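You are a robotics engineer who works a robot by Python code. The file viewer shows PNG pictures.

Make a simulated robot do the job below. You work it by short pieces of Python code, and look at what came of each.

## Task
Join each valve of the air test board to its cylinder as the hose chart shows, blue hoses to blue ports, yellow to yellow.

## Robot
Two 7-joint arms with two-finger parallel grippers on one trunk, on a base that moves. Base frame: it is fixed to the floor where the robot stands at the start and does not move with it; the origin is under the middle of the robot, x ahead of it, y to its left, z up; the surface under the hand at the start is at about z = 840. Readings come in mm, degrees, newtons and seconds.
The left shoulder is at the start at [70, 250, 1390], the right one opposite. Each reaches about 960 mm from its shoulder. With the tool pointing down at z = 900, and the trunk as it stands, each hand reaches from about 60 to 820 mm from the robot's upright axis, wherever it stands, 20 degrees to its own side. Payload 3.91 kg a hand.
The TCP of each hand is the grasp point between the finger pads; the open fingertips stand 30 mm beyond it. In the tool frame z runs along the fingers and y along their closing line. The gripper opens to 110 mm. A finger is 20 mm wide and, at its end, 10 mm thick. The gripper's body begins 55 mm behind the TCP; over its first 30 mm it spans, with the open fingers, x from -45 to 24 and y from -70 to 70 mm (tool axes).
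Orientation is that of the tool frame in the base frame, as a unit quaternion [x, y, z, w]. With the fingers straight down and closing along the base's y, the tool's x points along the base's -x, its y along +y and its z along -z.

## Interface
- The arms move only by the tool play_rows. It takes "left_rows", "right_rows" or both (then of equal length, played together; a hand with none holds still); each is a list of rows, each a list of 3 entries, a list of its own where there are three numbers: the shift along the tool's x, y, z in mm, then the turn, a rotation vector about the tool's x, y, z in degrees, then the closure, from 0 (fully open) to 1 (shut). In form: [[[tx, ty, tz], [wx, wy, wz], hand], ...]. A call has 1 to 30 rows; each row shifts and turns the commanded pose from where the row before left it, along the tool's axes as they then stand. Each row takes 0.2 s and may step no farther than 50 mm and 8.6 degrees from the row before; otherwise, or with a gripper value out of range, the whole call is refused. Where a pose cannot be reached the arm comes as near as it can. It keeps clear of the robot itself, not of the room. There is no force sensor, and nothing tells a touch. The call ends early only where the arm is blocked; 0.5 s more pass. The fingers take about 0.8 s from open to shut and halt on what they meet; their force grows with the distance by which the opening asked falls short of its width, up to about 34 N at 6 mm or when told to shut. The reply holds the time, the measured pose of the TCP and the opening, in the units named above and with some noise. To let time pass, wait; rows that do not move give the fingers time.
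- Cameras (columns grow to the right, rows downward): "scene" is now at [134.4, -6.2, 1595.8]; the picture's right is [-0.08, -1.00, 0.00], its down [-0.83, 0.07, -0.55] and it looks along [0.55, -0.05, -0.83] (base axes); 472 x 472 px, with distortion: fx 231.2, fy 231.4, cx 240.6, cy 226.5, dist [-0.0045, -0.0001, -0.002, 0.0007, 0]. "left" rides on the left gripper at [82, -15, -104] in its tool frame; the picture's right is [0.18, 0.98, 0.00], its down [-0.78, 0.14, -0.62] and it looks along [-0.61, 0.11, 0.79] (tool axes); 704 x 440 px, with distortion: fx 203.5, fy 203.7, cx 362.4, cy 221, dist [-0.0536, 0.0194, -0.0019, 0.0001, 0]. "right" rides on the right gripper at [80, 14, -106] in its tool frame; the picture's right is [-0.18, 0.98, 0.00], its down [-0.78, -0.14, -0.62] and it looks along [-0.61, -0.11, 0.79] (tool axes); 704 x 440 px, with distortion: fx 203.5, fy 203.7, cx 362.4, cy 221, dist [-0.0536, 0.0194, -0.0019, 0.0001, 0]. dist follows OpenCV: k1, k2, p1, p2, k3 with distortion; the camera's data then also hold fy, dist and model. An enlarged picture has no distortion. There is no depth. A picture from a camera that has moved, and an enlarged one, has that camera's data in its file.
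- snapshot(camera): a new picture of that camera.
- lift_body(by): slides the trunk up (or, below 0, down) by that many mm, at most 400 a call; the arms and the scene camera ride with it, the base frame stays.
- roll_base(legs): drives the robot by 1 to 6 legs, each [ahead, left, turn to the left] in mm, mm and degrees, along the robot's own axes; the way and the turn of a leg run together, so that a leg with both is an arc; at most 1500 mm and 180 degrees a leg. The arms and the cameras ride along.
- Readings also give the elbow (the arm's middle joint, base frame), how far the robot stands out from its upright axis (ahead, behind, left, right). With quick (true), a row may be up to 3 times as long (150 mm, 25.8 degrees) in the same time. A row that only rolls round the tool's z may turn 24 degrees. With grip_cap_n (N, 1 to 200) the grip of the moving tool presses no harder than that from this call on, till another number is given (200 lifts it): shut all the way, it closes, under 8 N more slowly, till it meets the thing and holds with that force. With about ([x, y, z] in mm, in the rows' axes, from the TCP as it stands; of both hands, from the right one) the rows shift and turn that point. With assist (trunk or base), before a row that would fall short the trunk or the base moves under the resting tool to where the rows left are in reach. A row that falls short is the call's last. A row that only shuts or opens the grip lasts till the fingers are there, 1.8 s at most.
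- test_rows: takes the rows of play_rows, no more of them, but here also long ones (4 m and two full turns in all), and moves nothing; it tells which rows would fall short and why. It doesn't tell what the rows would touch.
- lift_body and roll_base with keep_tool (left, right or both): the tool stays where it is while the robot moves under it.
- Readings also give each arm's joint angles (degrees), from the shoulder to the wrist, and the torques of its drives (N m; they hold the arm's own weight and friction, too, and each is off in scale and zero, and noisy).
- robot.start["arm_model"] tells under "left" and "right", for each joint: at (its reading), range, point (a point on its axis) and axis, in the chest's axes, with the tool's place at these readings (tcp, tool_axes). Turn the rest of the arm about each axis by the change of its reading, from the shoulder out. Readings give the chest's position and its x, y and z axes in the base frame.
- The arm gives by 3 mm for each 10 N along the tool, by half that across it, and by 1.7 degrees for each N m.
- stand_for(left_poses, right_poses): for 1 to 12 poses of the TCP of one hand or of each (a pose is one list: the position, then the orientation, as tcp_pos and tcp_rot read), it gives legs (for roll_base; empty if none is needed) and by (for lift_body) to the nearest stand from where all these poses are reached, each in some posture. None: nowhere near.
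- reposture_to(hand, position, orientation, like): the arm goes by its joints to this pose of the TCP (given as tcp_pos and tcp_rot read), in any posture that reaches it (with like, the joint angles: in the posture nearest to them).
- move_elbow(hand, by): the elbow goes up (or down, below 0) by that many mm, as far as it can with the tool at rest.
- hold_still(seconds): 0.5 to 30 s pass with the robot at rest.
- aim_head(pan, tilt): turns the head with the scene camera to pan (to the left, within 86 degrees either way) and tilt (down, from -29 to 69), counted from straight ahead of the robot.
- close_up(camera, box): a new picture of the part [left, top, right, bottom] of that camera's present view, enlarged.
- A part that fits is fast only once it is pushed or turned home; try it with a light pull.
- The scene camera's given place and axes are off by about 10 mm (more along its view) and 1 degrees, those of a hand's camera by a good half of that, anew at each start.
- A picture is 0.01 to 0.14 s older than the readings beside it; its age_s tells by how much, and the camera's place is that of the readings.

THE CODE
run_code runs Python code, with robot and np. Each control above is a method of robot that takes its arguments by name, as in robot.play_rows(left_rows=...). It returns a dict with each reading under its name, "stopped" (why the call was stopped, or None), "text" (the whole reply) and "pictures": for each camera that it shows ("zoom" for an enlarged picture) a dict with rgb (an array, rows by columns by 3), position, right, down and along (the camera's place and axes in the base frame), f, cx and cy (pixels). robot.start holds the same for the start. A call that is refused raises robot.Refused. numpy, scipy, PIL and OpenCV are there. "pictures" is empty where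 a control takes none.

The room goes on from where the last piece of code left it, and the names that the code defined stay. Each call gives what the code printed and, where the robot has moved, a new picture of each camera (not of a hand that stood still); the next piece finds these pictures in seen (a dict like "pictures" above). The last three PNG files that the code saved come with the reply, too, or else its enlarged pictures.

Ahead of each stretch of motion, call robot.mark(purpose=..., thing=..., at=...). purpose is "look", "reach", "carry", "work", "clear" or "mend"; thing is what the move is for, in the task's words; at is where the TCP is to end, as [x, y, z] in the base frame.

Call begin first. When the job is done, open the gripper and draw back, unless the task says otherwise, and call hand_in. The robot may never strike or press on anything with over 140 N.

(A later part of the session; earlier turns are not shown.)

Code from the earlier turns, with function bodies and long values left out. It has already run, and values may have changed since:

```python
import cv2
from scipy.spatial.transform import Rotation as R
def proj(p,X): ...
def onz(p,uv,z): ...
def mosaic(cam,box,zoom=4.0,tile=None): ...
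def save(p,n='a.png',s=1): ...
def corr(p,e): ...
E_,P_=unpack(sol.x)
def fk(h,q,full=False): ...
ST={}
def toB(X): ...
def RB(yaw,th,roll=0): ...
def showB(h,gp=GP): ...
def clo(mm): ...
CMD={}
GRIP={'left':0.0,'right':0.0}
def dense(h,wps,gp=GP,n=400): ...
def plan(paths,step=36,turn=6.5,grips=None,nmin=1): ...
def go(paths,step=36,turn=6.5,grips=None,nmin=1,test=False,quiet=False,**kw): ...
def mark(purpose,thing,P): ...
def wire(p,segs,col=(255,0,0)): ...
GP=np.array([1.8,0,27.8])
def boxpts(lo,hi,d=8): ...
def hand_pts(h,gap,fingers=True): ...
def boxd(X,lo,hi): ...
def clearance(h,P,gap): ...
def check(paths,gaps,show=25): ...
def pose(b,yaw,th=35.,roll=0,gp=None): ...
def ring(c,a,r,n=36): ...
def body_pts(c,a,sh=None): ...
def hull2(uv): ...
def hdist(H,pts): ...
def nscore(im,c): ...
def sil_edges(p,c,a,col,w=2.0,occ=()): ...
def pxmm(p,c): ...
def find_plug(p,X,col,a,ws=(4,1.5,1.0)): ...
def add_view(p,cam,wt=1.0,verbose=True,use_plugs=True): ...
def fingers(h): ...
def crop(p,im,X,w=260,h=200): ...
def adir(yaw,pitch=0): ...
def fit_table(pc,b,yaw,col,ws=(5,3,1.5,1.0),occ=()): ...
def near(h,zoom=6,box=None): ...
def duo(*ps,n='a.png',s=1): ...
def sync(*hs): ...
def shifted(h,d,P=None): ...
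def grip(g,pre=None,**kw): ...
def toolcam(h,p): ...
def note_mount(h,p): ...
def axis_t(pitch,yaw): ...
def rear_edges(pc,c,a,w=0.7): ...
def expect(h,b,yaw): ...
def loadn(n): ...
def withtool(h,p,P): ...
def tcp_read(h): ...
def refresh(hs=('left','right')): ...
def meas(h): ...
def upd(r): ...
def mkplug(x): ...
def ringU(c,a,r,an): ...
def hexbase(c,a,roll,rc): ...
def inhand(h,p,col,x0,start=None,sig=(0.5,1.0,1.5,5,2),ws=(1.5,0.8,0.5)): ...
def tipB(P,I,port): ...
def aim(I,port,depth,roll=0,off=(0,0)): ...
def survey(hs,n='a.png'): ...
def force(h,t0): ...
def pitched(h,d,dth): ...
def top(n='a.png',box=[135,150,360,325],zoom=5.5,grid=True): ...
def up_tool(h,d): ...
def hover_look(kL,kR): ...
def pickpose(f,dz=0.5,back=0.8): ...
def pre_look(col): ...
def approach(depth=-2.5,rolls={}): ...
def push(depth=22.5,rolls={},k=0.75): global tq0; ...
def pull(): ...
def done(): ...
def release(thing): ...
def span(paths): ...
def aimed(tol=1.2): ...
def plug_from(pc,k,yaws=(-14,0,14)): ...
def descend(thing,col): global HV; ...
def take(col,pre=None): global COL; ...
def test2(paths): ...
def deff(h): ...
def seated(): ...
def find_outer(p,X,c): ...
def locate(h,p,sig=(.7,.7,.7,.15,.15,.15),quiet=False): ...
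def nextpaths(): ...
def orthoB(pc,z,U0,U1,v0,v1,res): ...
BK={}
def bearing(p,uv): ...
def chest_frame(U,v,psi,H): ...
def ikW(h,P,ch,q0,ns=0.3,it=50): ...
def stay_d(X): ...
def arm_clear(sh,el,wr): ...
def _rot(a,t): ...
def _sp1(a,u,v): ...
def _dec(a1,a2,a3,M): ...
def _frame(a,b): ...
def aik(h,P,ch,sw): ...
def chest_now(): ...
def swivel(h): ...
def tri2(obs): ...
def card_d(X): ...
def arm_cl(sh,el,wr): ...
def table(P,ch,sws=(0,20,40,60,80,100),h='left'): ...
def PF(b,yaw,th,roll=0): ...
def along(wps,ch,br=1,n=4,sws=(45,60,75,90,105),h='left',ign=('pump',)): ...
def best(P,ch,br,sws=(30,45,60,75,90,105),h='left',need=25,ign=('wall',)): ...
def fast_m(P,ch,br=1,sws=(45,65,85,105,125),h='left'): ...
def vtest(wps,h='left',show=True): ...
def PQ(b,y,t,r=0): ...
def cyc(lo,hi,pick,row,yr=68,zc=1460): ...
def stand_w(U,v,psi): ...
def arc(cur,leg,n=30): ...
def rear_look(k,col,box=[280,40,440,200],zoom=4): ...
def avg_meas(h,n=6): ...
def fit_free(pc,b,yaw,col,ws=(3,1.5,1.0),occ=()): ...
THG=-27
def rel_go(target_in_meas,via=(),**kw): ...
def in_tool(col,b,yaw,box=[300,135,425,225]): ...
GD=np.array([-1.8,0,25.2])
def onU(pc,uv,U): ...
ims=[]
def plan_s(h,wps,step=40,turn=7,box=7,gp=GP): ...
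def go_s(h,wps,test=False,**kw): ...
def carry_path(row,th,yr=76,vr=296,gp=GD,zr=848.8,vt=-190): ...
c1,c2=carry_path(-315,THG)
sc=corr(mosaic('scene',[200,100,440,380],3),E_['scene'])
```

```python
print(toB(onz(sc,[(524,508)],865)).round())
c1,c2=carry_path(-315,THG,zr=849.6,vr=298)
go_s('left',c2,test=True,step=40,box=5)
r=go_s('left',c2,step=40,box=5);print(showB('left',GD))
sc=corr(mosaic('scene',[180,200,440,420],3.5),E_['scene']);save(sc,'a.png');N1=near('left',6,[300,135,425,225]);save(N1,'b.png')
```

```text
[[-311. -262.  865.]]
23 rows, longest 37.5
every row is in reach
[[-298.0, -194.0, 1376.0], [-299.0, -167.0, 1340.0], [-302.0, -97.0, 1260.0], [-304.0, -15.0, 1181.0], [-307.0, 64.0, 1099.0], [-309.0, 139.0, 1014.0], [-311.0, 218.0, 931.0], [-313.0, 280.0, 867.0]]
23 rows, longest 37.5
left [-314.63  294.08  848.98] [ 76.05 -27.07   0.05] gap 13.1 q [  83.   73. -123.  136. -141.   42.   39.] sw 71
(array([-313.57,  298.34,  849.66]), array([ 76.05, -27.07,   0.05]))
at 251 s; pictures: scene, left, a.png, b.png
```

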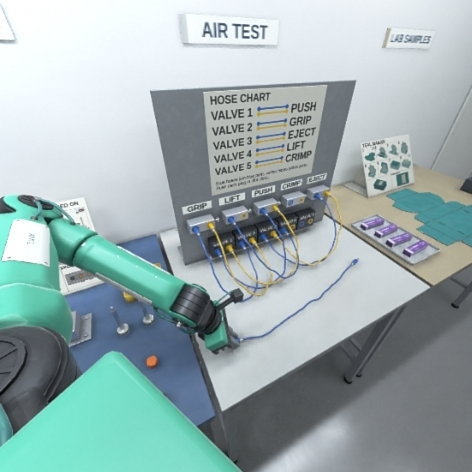

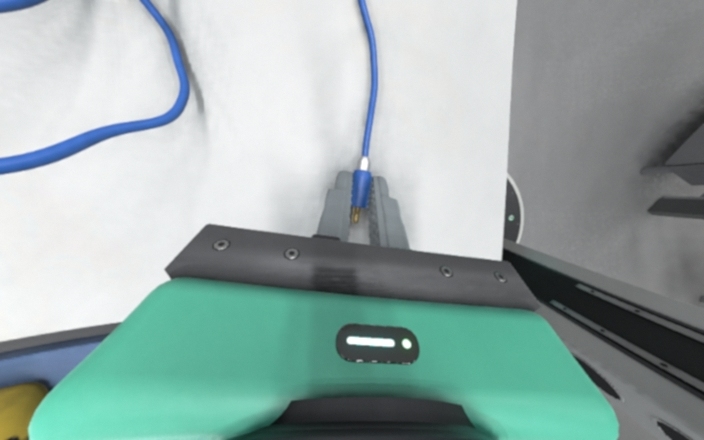

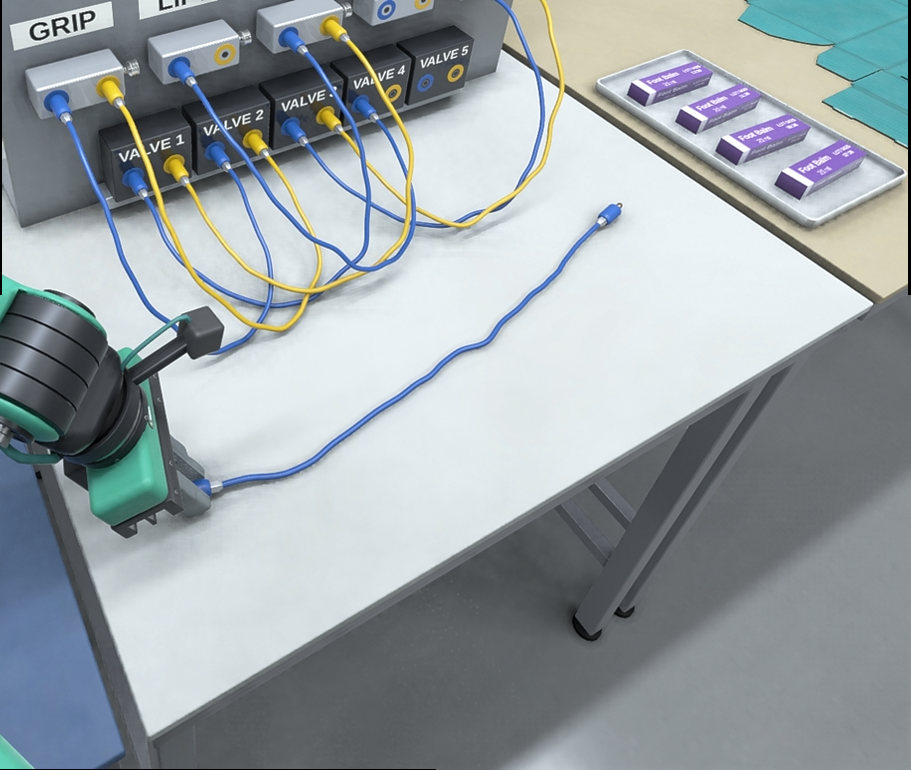

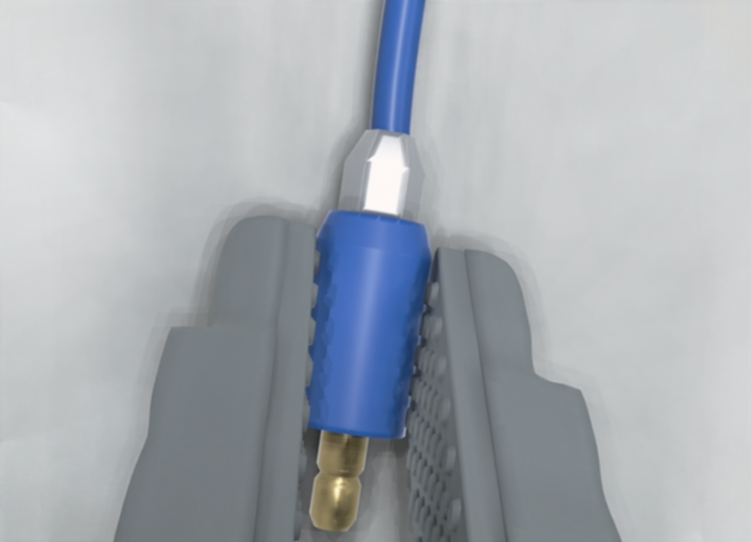

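```python
def rear_cl(P,gap):
    X=toB(P[0]+hand_pts('left',gap)@P[1].T)
    return {'wall':301-X[:,0].max(),'stay':stay_d(X).min(),'board':boxd(X,[39,-340,841],[52,340,1420]).min(),'foot':boxd(X,[39,-340,800],[162,340,847]).min(),'cyl':boxd(X,[-110,-340,841],[40,315,1045]).min(),
            'card':card_d(X).min(),'pist':boxd(X,[-160,480,841],[-120,590,935]).min(),'scrap':boxd(X,[-75,415,841],[75,565,882]).min(),'table':X[:,2].min()-841}
def rear_check(wps,gap,lim=45):
    rows,seq=plan({'left':wps},step=10,turn=2.5);bst={}
    for i,P in enumerate(zip(*seq['left'])):
        for k,v in rear_cl(P,gap).items():
            if v<bst.get(k,(1e9,))[0]: bst[k]=(round(float(v),1),round(i/(len(seq['left'][0])-1),2))
    print({k:v for k,v in bst.items() if v[0]<lim})
def gpd(th,back=1.5,into=0.6):
    """plug centre in the tool frame with the low finger corner at table level, 'back' mm toward the tip from the plug's middle"""
    t=np.radians(abs(th));d=7.2+into
    return np.array([-10+d*np.sin(t)+back*np.cos(t),0,30-d*np.cos(t)+back*np.sin(t)])
print(gpd(27,5,0.8),gpd(42))
ch=chest_now();b9=np.array([232.5,206.8,848.2])
for th in(-36,-40,-44):
  for y in(91,95):
    P=pose(b9,y,th,0,gpd(th));print(th,y,{k:round(v) for k,v in rear_cl(P,27).items() if v<50},[(s,)+tuple(round(x) for x in(lambda o:(arm_cl(*o[1:])['board'],arm_cl(*o[1:])['stay'],o[0][0][0][3]) if o[0] else (0,))(aik('left',P,ch,s))) for s in(50,70,90)])
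```

```text
[-1.91  0.   25.14] [-3.67  0.   25.21]
-36 91 {'wall': 9, 'stay': 29, 'foot': 42, 'table': -1} [(50, 0), (70, 0), (90, 0)]
-36 95 {'wall': 12, 'stay': 25, 'foot': 41, 'table': -1} [(50, 0), (70, 0), (90, 0)]
-40 91 {'wall': 9, 'stay': 27, 'foot': 38, 'table': -1} [(50, 0), (70, 0), (90, 0)]
-40 95 {'wall': 13, 'stay': 22, 'foot': 36, 'table': -1} [(50, 6, 24, 13), (70, 8, 24, 13), (90, 9, 25, 13)]
-44 91 {'wall': 9, 'stay': 25, 'foot': 32, 'table': -1} [(50, 0), (70, 0), (90, 0)]
-44 95 {'wall': 14, 'stay': 20, 'foot': 31, 'table': -1} [(50, 18, 35, 16), (70, 21, 36, 16), (90, 22, 36, 16)]
at 251 s; pictures: none, as the robot has not moved
```

```python
for H in(1190,1150,1110):
  c2_=(ch[0]+[0,0,H-ch[0][2]],ch[1])
  for th,y in((-38,95),(-42,95),(-45,95),(-42,99)):
    P=pose(b9,y,th,0,gpd(th));print(H,th,y,[(s,)+tuple(round(x) for x in(lambda o:(arm_cl(*o[1:])['board'],arm_cl(*o[1:])['stay'],arm_cl(*o[1:])['pump'],o[0][0][0][3]) if o[0] else (0,))(aik('left',P,c2_,s))) for s in(50,70,90)])
# forearm radius from the last scene picture
save(corr(mosaic('scene',[60,215,260,360],5),E_['scene']),'a.png')
scf=corr(mosaic('scene',[60,215,260,360],5),E_['scene']);pts=fk('left',ST['left_joint angles'],True)[2]@ch[1].T+ch[0];im=scf['rgb'].copy()
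for t,rad in((0,60),(0.3,55),(0.6,45),(0.8,45),(1,45)):
    X=pts[3]+(pts[5]-pts[3])*t;u=proj(scf,X)[0];dd=(X-scf['position'])@scf['along'];cv2.circle(im,tuple(np.round(u).astype(int).tolist()),int(rad*scf['f']/dd),(255,0,0),1)
save(im,'a.png')
```

```text
1190 -38 95 [(50, 17, 28, 58, 26), (70, 22, 31, 43, 26), (90, 23, 31, 26, 26)]
1190 -42 95 [(50, 28, 38, 54, 28), (70, 32, 40, 39, 28), (90, 34, 40, 20, 28)]
1190 -45 95 [(50, 35, 44, 51, 30), (70, 40, 46, 35, 30), (90, 41, 46, 16, 30)]
1190 -42 99 [(50, 29, 36, 62, 34), (70, 35, 38, 43, 34), (90, 36, 38, 20, 34)]
1150 -38 95 [(50, 23, 32, 54, 32), (70, 29, 34, 35, 32), (90, 30, 34, 12, 32)]
1150 -42 95 [(50, 33, 41, 51, 34), (70, 39, 43, 31, 34), (90, 41, 43, 6, 34)]
1150 -45 95 [(50, 40, 47, 48, 35), (70, 47, 49, 28, 35), (90, 49, 49, 1, 35)]
1150 -42 99 [(50, 34, 38, 57, 39), (70, 40, 39, 35, 39), (90, 41, 39, 6, 39)]
1110 -38 95 [(50, 27, 34, 43, 36), (70, 33, 36, 24, 36), (90, 35, 36, -7, 36)]
1110 -42 95 [(50, 37, 42, 43, 38), (70, 44, 44, 20, 38), (90, 46, 45, -11, 38)]
1110 -45 95 [(50, 44, 48, 41, 39), (70, 51, 50, 17, 39), (90, 52, 50, -15, 39)]
1110 -42 99 [(50, 37, 39, 44, 42), (70, 43, 40, 24, 42), (90, 45, 40, -11, 42)]
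at 251 s; pictures: a.png
```

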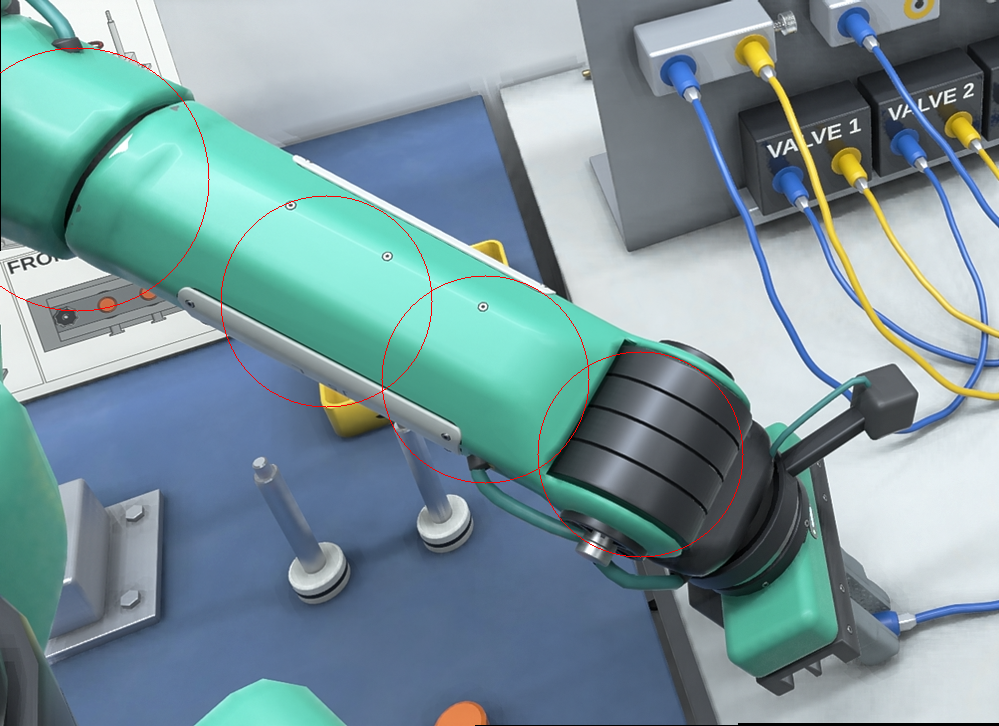

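```python
TH9=-43;Y9y=97;G9=gpd(TH9);Q=lambda b,y,t,r=0,g=GD:pose(np.array(b,float),y,t,r,g)
w9=[Q([-303,309,880],76,-27),Q([-200,372,1000],72,-27),Q([-40,415,1060],74,-30),Q([130,400,1040],88,-38),Q([218,310,950],Y9y,TH9,0,G9),Q(b9+[-1.5,14,32],Y9y,TH9,0,G9)]
Pg=Q(b9,Y9y,TH9,0,G9)
rear_check(w9+[Pg],27);vtest([(P,ch) for P in w9+[Pg]])
for P in w9+[Pg]: print(toB(P[0]+P[1]@GD).round(),best(P,ch,1,sws=(30,45,60,75,90,105,120,135),ign=('wall','cyl')))
```

```text
{'wall': (15.1, 1.0), 'stay': (18.3, 1.0), 'board': (35.5, 0.5), 'foot': (31.8, 1.0), 'table': (-0.6, 1.0)}
every row is in reach
[-303.  309.  880.] (6, 75, [81, 79, -116, 138, -133, 45, 30], 44)
[-200.  372. 1000.] (9, 105, [-38, 68, 40, 135, -94, 76, -17], 52)
[ -40.  415. 1060.] (14, 105, [-52, 72, 64, 111, -78, 80, -40], 94)
[ 130.  400. 1040.] (25, 120, [-4, 70, 27, 81, -86, 82, -47], 37)
[218. 309. 951.] (26, 105, [38, 69, -31, 55, -74, 59, -55], 60)
[231. 220. 882.] (31, 90, [62, 57, -71, 33, -54, 51, -67], 49)
[233. 206. 850.] (15, 90, [63, 50, -72, 22, -50, 52, -74], 25)
at 251 s; pictures: scene
```

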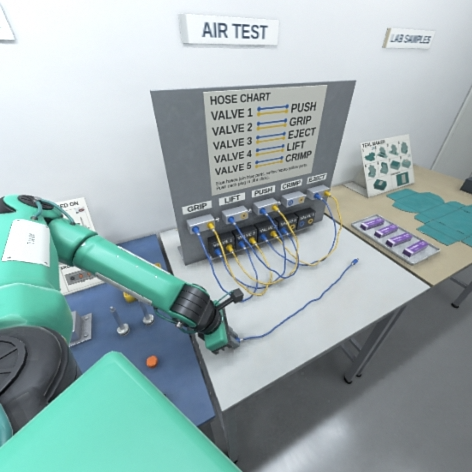

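```python
mark('clear','blue hose',w9[0]);r=grip({'left':clo(27)},pre={'left':[0,0,-1.4]})
mark('reach','yellow hose behind the board',Pg);r=go({'left':w9},step=38)
print(showB('left',G9),swivel('left'),toB(ST['left_elbow']))
BK['Y9']=(b9,90.);L2,f2=rear_look('Y9','y',box=[280,70,440,215]);print(fit_free(L2,f2[0],f2[1],'y'))
save(mosaic('scene',[60,150,400,380],2.8),'b.png')
```

```text
left [-314.45  294.1   847.2 ] [ 76.07 -27.     0.06] gap 27.2 None
left 24 rows [231.02 214.76 881.95] [ 96.89 -42.99   0.17] lag [-0.66 -0.46 -0.11] gap 27.2 q [  77.   58. -110.   36.  -22.   45.  -76.]
(array([230.34, 220.34, 880.09]), array([ 96.89, -42.99,   0.17])) 61.7768301771077 [ -79.14  546.15 1182.5 ]
Y9 [231.  205.8 848.2] 90.3 59 0.05
[230.94 204.67 846.16  90.28]
at 258 s; pictures: scene, left, a.png, b.png
```

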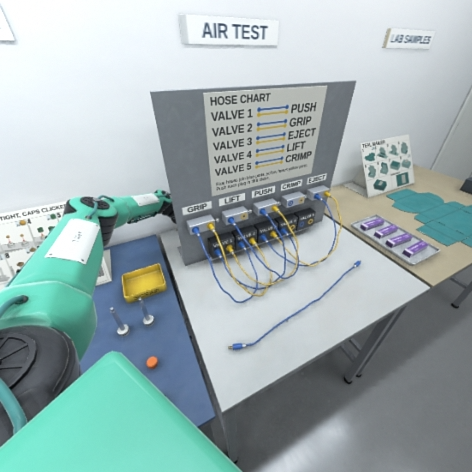

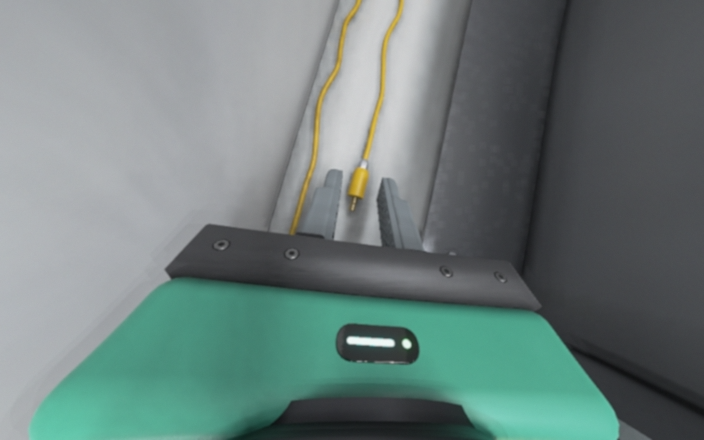

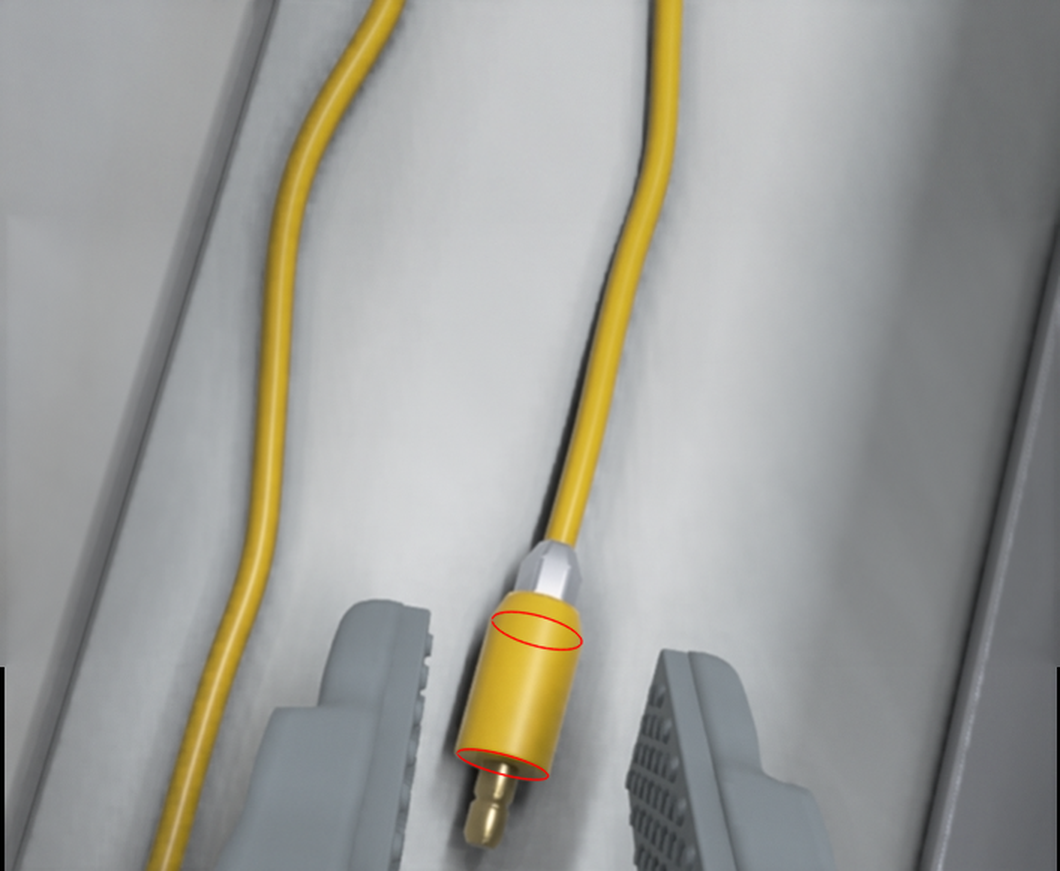

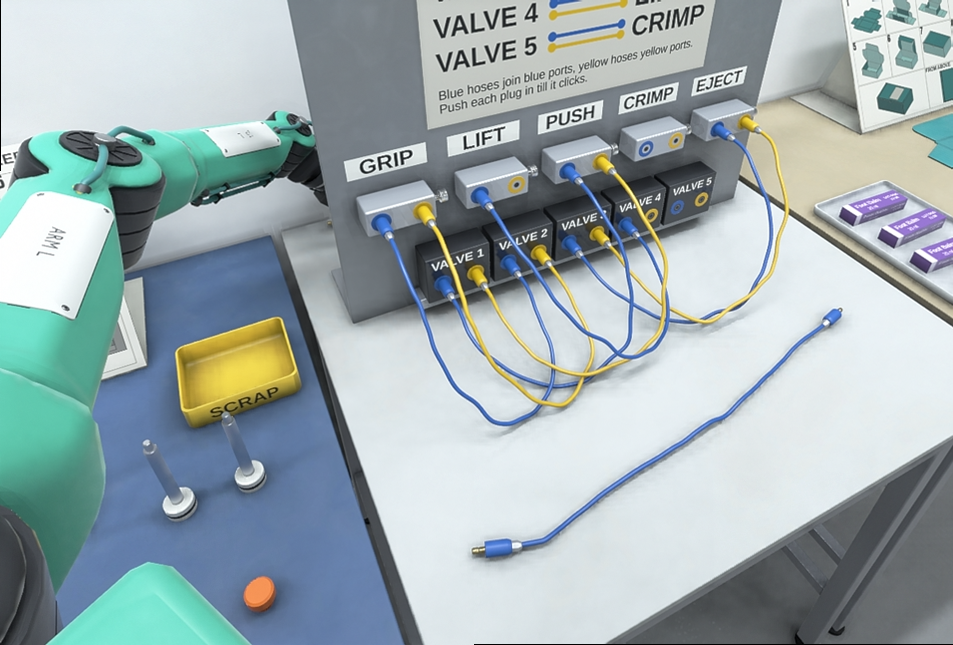

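```python
G9=gpd(TH9,1.5,1.0);tq0={'left':np.array(ST['left_joint torques'])}
Pg=pose(f2[0],96.5,TH9,0,G9);mark('reach','yellow hose behind the board',Pg)
r=rel_go(Pg,step=13);print(showB('left',G9),G9,force('left',tq0['left']).round(1))
N1,f,x=in_tool('y',f2[0],f2[1]);save(N1,'a.png',1.5)
```

```text
left 5 rows [231.08 202.12 848.42] [ 96.76 -42.93   0.19] lag [-0.58  1.91 -1.25] gap 27.3 q [  71.   52. -107.   26.  -18.   48.  -79.]
(array([230.42, 207.71, 846.97]), array([ 96.76, -42.93,   0.19])) [-3.31  0.   25.03] [0.6 1.3 0.8]
table fit [230.6 205.9 848.2] 90.3 tool [-1.1  0.  25.4] | free [230.6 206.3 847.1  90.4] tool [-2.2  0.  25.9]
at 259 s; pictures: scene, left, a.png
```

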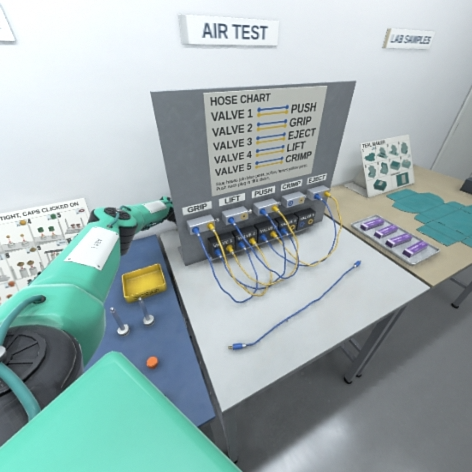

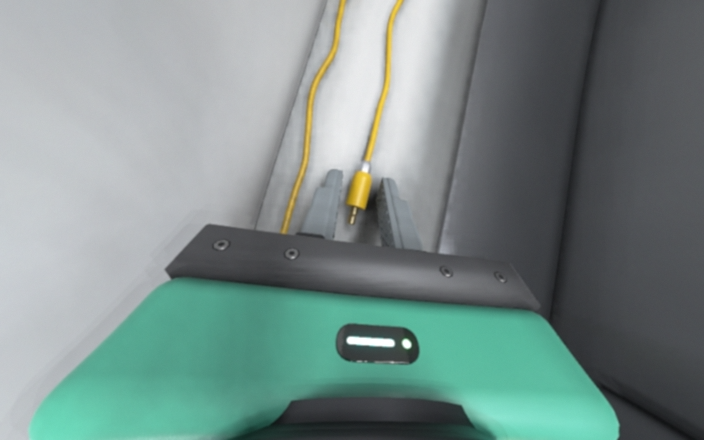

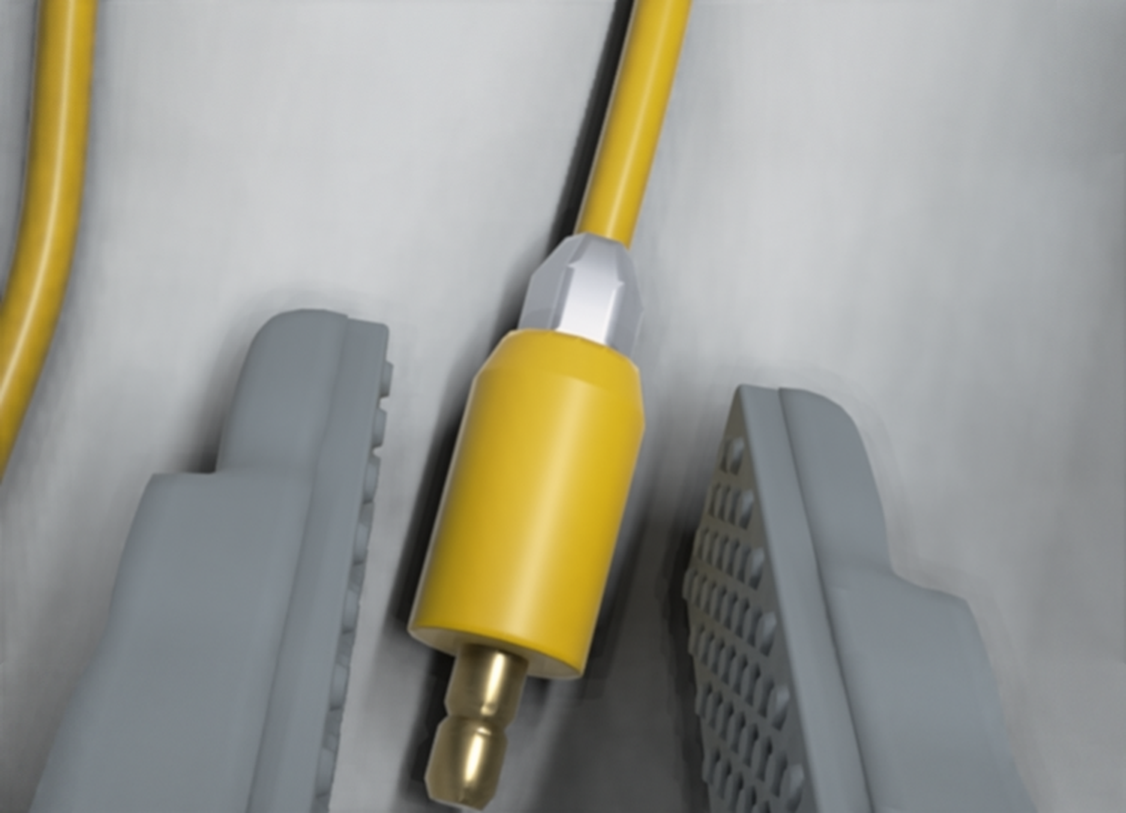

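```python
r=grip({'left':1.0});N2=near('left',6,[300,135,425,225])
mark('carry','yellow hose out from behind the board',Q([150,462,1455],82,-52))
w=[Q([229,232,885],96.5,TH9,0,G9),Q([219,320,975],95,TH9,0,G9)];rear_check(w,14)
r=go({'left':w},step=26);N3=near('left',6,[300,135,425,225]);duo(N2,N3,n='b.png')
sc=corr(mosaic('scene',[180,220,440,420],4),E_['scene']);save(orthoB(sc,843,-460,-100,-420,420,0.6),'a.png')
```

```text
left [232.32 201.29 850.95] [ 96.81 -42.99   0.18] gap 13.3 None
{'wall': (16.3, 0.0), 'stay': (17.6, 0.0), 'foot': (31.4, 0.0), 'table': (-1.0, 0.0)}
left 9 rows [218.65 316.61 975.14] [ 95.17 -43.09  -0.05] lag [-0.84  2.22 -1.31] gap 13.3 q [  95.   78. -116.   57.  -36.   48.  -67.]
at 262 s; pictures: scene, left, b.png, a.png
```

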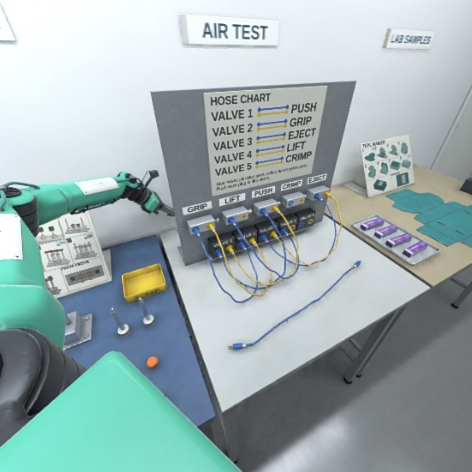

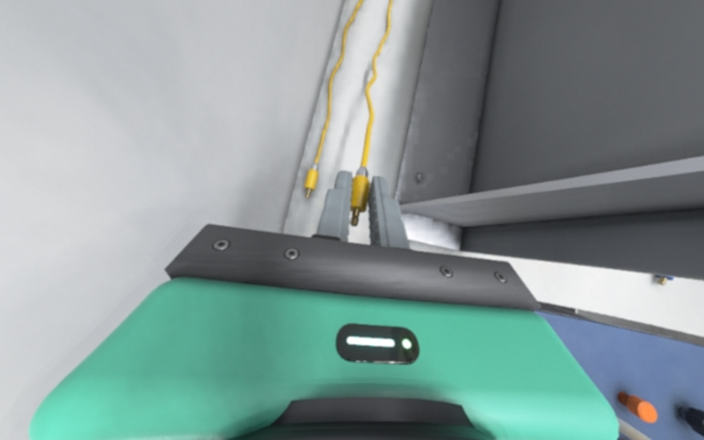

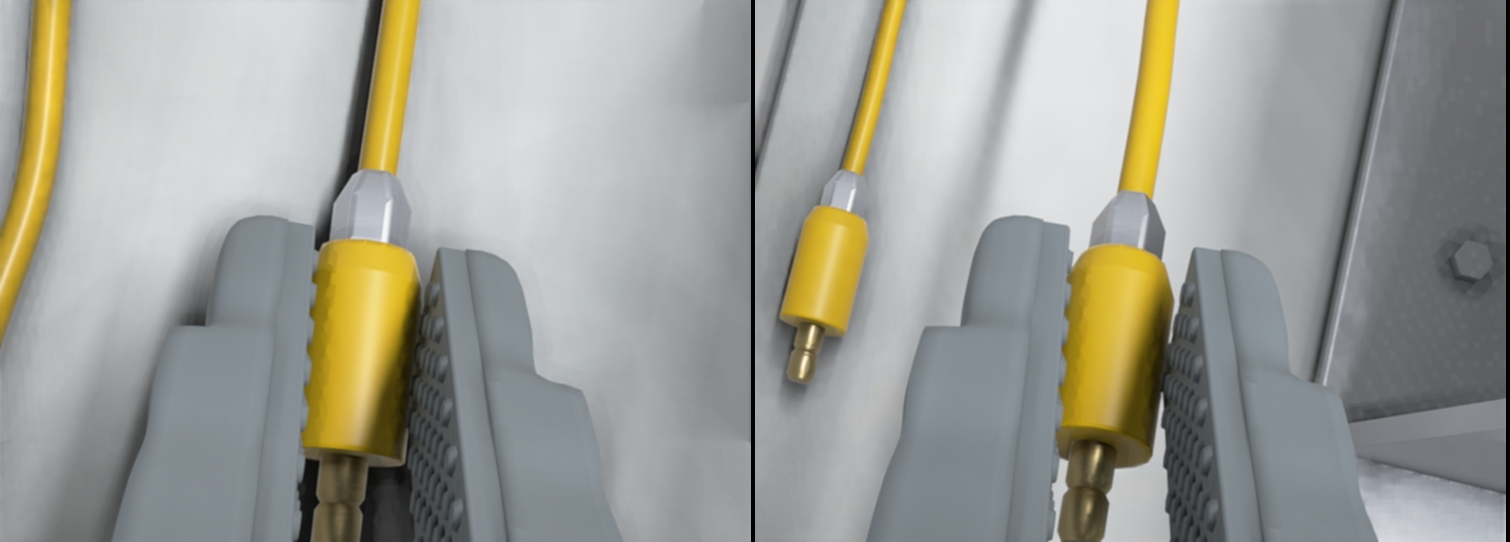

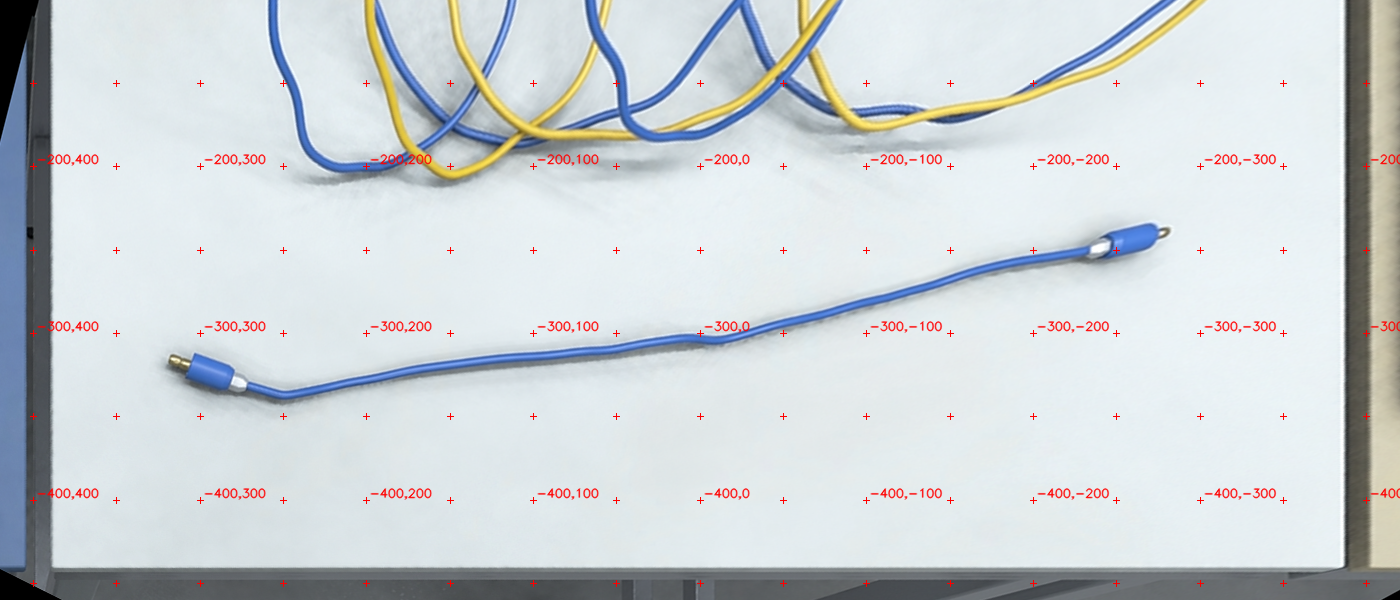

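```python
w=[Q([205,390,1110],91,-44),Q([190,440,1310],87,-47),Q([152,462,1462],82,-51)]
go_s('left',w,test=True,step=38,box=5)
r=go_s('left',w,step=38,box=5)
N4=near('left',6,[300,135,425,225]);duo(N3,N4,n='b.png')
m=corr(mosaic('scene',[60,40,260,330],3.5),E_['scene']);save(m,'a.png')
```

```text
18 rows, longest 36.9
every row is in reach
[[219.0, 314.0, 976.0], [215.0, 337.0, 1014.0], [206.0, 382.0, 1107.0], [198.0, 414.0, 1213.0], [186.0, 437.0, 1321.0], [164.0, 452.0, 1421.0], [151.0, 458.0, 1463.0]]
18 rows, longest 36.9
left [ 151.35  459.44 1462.63] [ 82.18 -50.95   0.2 ] gap 13.3 q [142.  70. -88.  37. -71. 112. -52.] sw 138
at 267 s; pictures: scene, left, b.png, a.png
```

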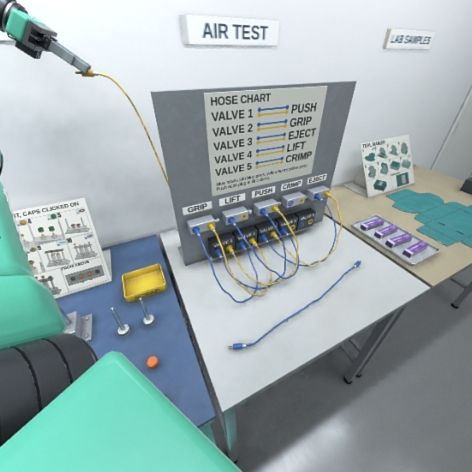

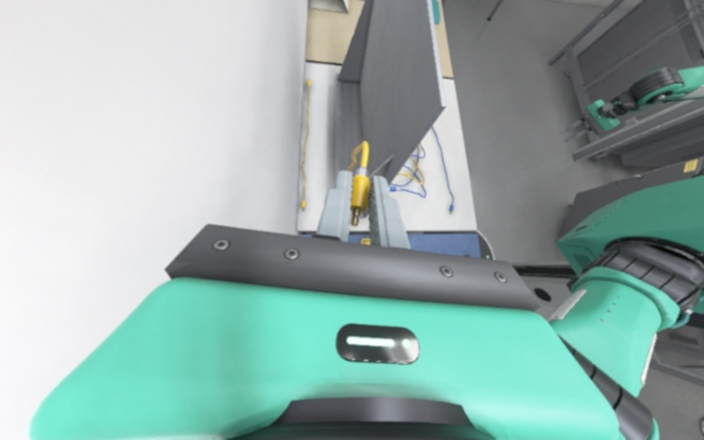

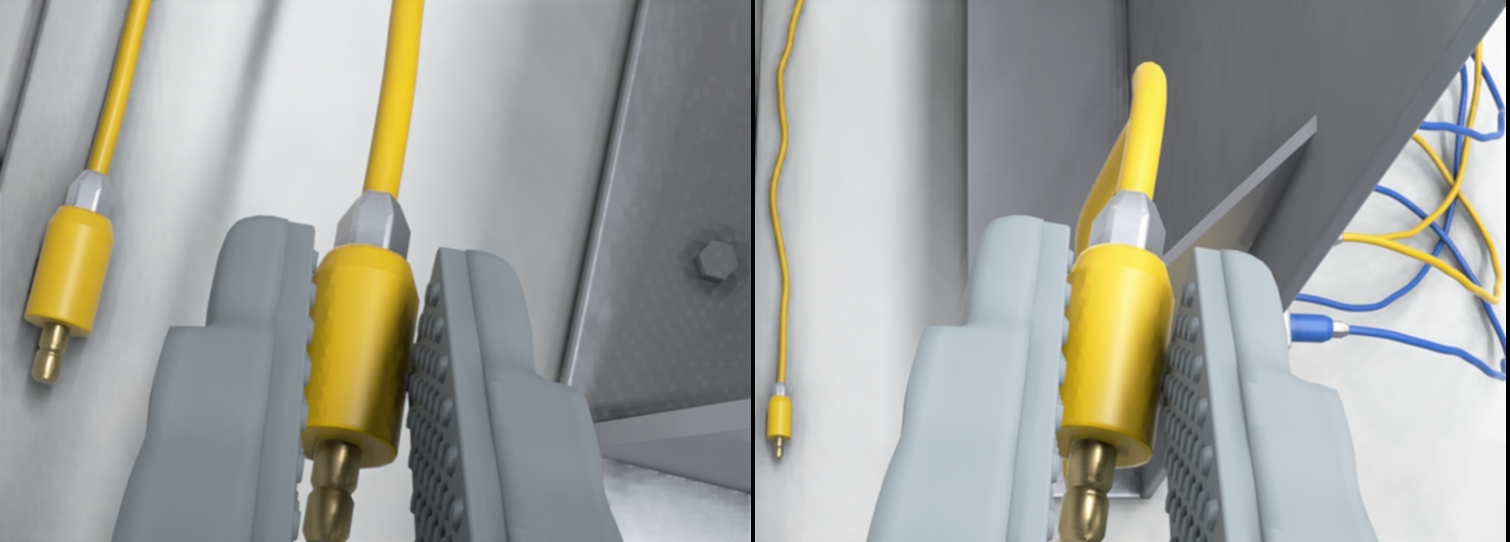

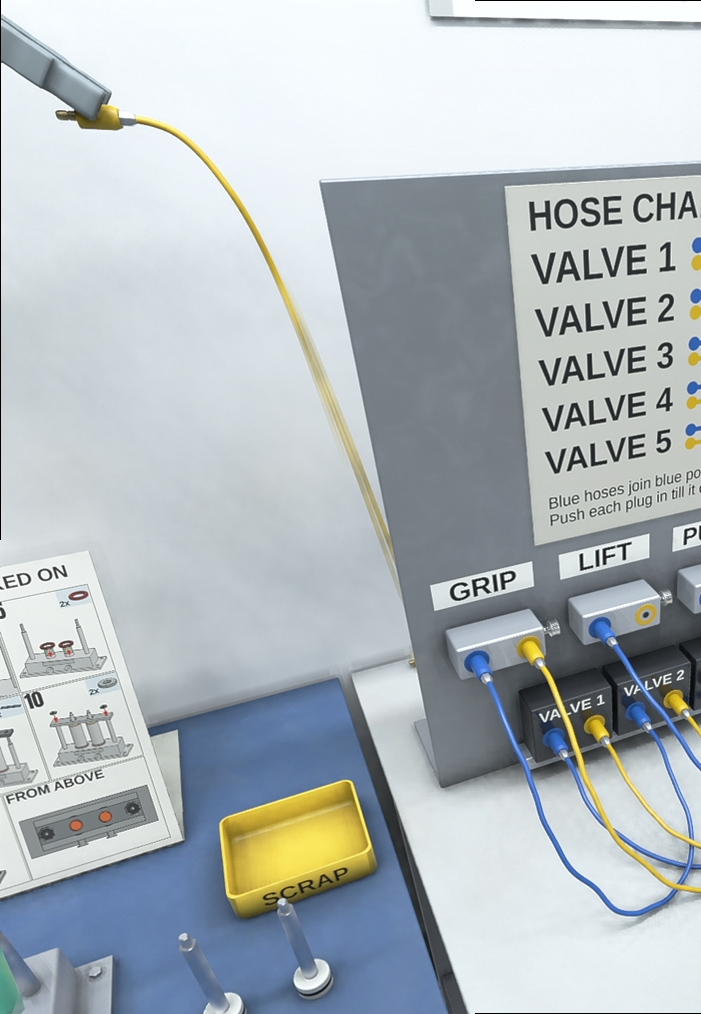

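```python
import time
def watch(n=10,dt=0.12,box=(100,150,215,275)):
    ims=[]
    for i in range(n):
        r=robot.snapshot(camera='scene');im=r['pictures']['scene']['rgb'][box[1]:box[3],box[0]:box[2]];ims.append(cv2.resize(im,None,fx=2.5,fy=2.5,interpolation=cv2.INTER_CUBIC));time.sleep(dt)
    save(np.vstack([np.hstack(ims[:n//2]),np.hstack(ims[n//2:])]),'a.png')
watch()
```

```text
at 272 s; pictures: a.png
```

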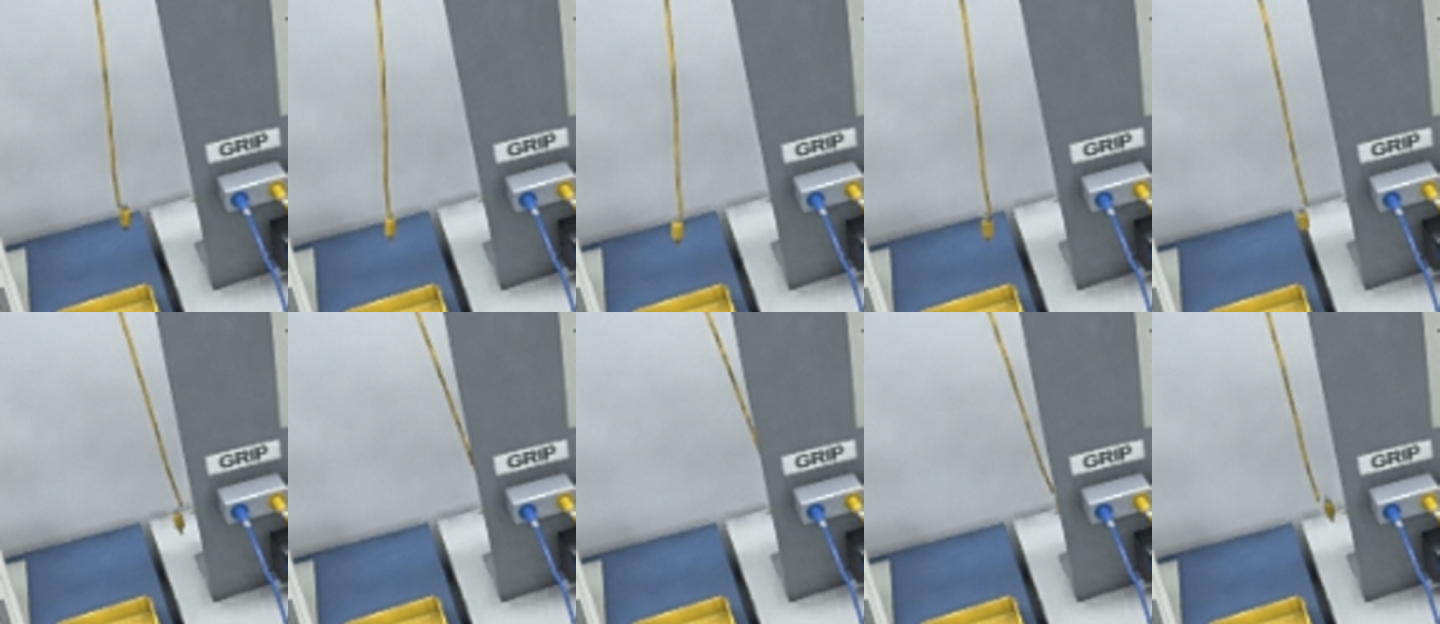

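```python
def swing(T=1.7,U=145,col='y'):
    out=[];t0=time.time()
    while time.time()-t0<T:
        r=robot.snapshot(camera='scene');p=corr(r['pictures']['scene'],E_['scene']);im=p['rgb'].astype(int)
        mk=(im[...,0]-im[...,2]>45)&(im[...,1]-im[...,2]>25);mk[:205]=0;mk[256:]=0;mk[:,:110]=0;mk[:,186:]=0
        ys,xs=np.nonzero(mk)
        if len(ys): k=ys>ys.max()-4;out.append(onU(p,(xs[k].mean(),ys.max()),U)[1:].round().astype(int).tolist())
        time.sleep(0.06)
    return out
print(swing())
r=upd(robot.hold_still(seconds=20));print(r['time_s'],ST['left_finger_gap']);print(swing())
```

```text
[[431, 913]]
296.2 13.3
[[391, 928], [390, 928]]
at 296 s; pictures: scene
```

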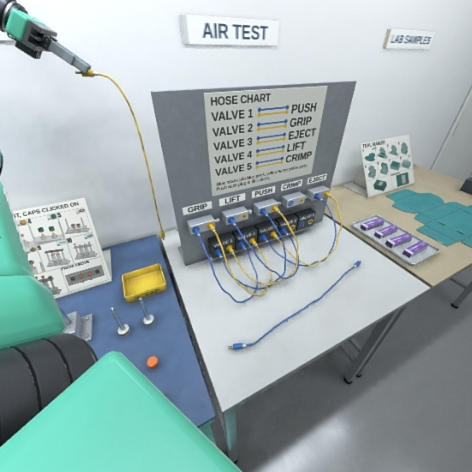

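```python
watch()
def carry_path2(rowR,rowL,th,yr=70,vr=290,gp=GD,zr=850,vt=-225,zt=1395):
    Q=lambda b,y,t,r=0:pose(np.array(b,float),y,t,r,gp);mid=lambda f:rowR+(rowL-rowR)*f
    return [Q([60,470,1458],74,-53),Q([-90,465,1455],63,-54),Q([-215,420,1450],54,-54),Q([max(rowR+45,-285),295,1442],50,-50),Q([rowR+36,70,1428],62,-48),Q([rowR+14,vt,zt+15],78,-52)],\
           [Q([rowR+14,vt+55,zt-35],78,-50),Q([mid(.25)+12,vt+195,zt-130],78,-47),Q([mid(.6)+8,110,1090],76,-44),Q([rowL+5,225,935],yr,th),Q([rowL+2,vr-8,872],yr,th),Q([rowL,vr,zr],yr,th)]
c1,c2=carry_path2(-360,-376,-50,gp=G9,yr=72,vr=285);ch=chest_now()
vtest([(P,ch) for P in c1+c2+[Q([-360,292,885],72,-45,0,G9),Q([-250,345,990],72,-32)]])
for P in c1[-2:]+c2: print(toB(P[0]+P[1]@GD).round(),best(P,ch,1,sws=(30,45,60,75,90,105,120,135,150),ign=('wall','pump','cyl')))
# pitch of the held plug
pc=corr(N4,E_['left']);p,Rt=meas('left')
```

```text
every row is in reach
[-325.   69. 1429.] (41, 90, [129, 47, -92, 95, -57, 65, -3], 159)
[-346. -226. 1411.] (30, 90, [113, 7, -84, 44, -79, 61, -2], 233)
[-346. -171. 1361.] (42, 75, [119, 19, -100, 66, -71, 51, 8], 179)
[-352.  -31. 1266.] (42, 75, [121, 38, -104, 102, -86, 47, 29], 130)
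[-362.  109. 1091.] (14, 75, [113, 53, -115, 130, -116, 41, 48], 152)
[-371.  224.  936.] (4, 90, [44, 71, -76, 140, -150, 38, 38], 232)
[-374.  276.  873.] (5, 150, [-24, 21, 3, 139, -132, 69, -32], 320)
[-376.  284.  851.] (7, 150, [-27, 19, 3, 137, -132, 66, -36], 324)
at 302 s; pictures: scene, a.png
```

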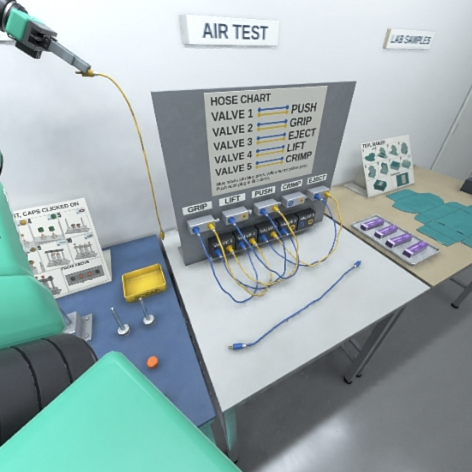

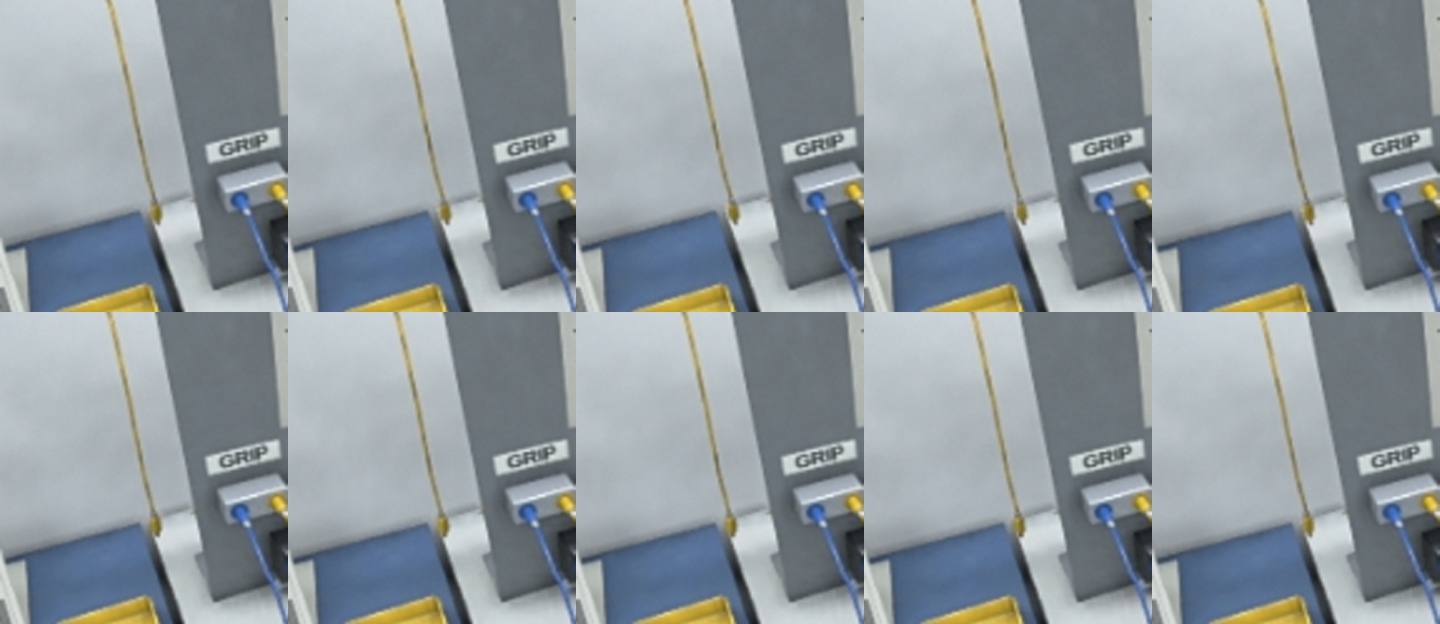

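```python
Qg=lambda b,y,t:pose(np.array(b,float),y,t,0,G9)
c1,_=carry_path2(-358,-376,-50,gp=G9,vt=-222,zt=1385)
c2=[Qg([-345,-140,1345],78,-52),Qg([-352,-10,1230],77,-52),Qg([-360,100,1075],74,-52),Qg([-367,205,925],72,-52),Qg([-373,272,868],72,-52),Qg([-375,284,849.8],72,-52)]
vtest([(P,ch) for P in c1+c2]);go_s('left',c1,test=True,step=47)
mark('carry','yellow hose to the front of the table',c2[-1]);r=go_s('left',c1,step=47)
sc=corr(mosaic('scene',[300,180,440,330],3),E_['scene']);save(sc,'a.png',1.5)
```

```text
every row is in reach
29 rows, longest 45.2
every row is in reach
[[151.0, 458.0, 1463.0], [112.0, 460.0, 1462.0], [15.0, 462.0, 1460.0], [-118.0, 444.0, 1456.0], [-224.0, 379.0, 1450.0], [-287.0, 267.0, 1443.0], [-315.0, 135.0, 1434.0], [-330.0, -1.0, 1424.0], [-340.0, -130.0, 1412.0], [-344.0, -208.0, 1404.0]]
29 rows, longest 45.2
left [-343.44 -227.26 1400.55] [ 78.19 -52.04  -0.13] gap 13.3 q [ 121.   10. -103.   49.  -61.   52.   -2.] sw 71
at 313 s; pictures: scene, left, a.png
```

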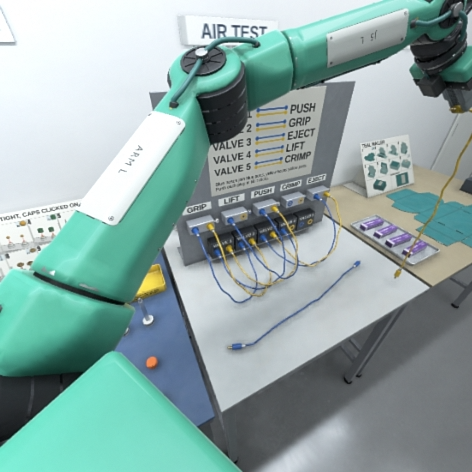

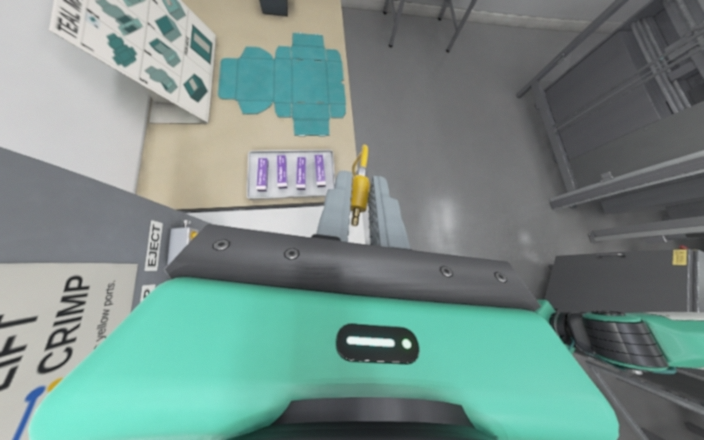

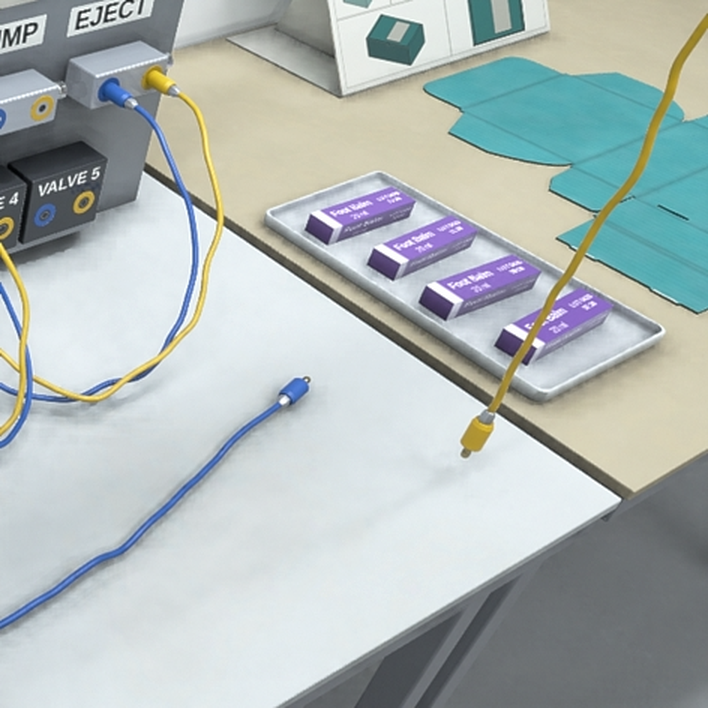

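```python
print(toB(onz(sc,[(465/1.5,456/1.5)],866)).round())
go_s('left',c2,test=True,step=40,box=5)
tq0={'left':np.array(ST['left_joint torques'])}
r=go_s('left',c2,step=40,box=5);print(showB('left',G9))
sc=corr(mosaic('scene',[150,200,440,440],3.5),E_['scene']);save(sc,'a.png');N1=near('left',6,[300,135,425,225]);save(N1,'b.png')
```

```text
[[-368. -292.  866.]]
23 rows, longest 39.8
every row is in reach
[[-345.0, -227.0, 1402.0], [-346.0, -187.0, 1376.0], [-348.0, -99.0, 1309.0], [-353.0, -13.0, 1226.0], [-359.0, 59.0, 1131.0], [-363.0, 125.0, 1032.0], [-369.0, 197.0, 938.0], [-375.0, 263.0, 869.0]]
23 rows, longest 39.8
left [-376.61  276.52  855.41] [ 72.38 -52.88  -0.39] gap 13.3 q [  -5.   70.  -43.  137. -165.   27.   31.] sw 90
(array([-374.99,  281.57,  853.01]), array([ 72.38, -52.88,  -0.39]))
at 319 s; pictures: scene, left, a.png, b.png
```

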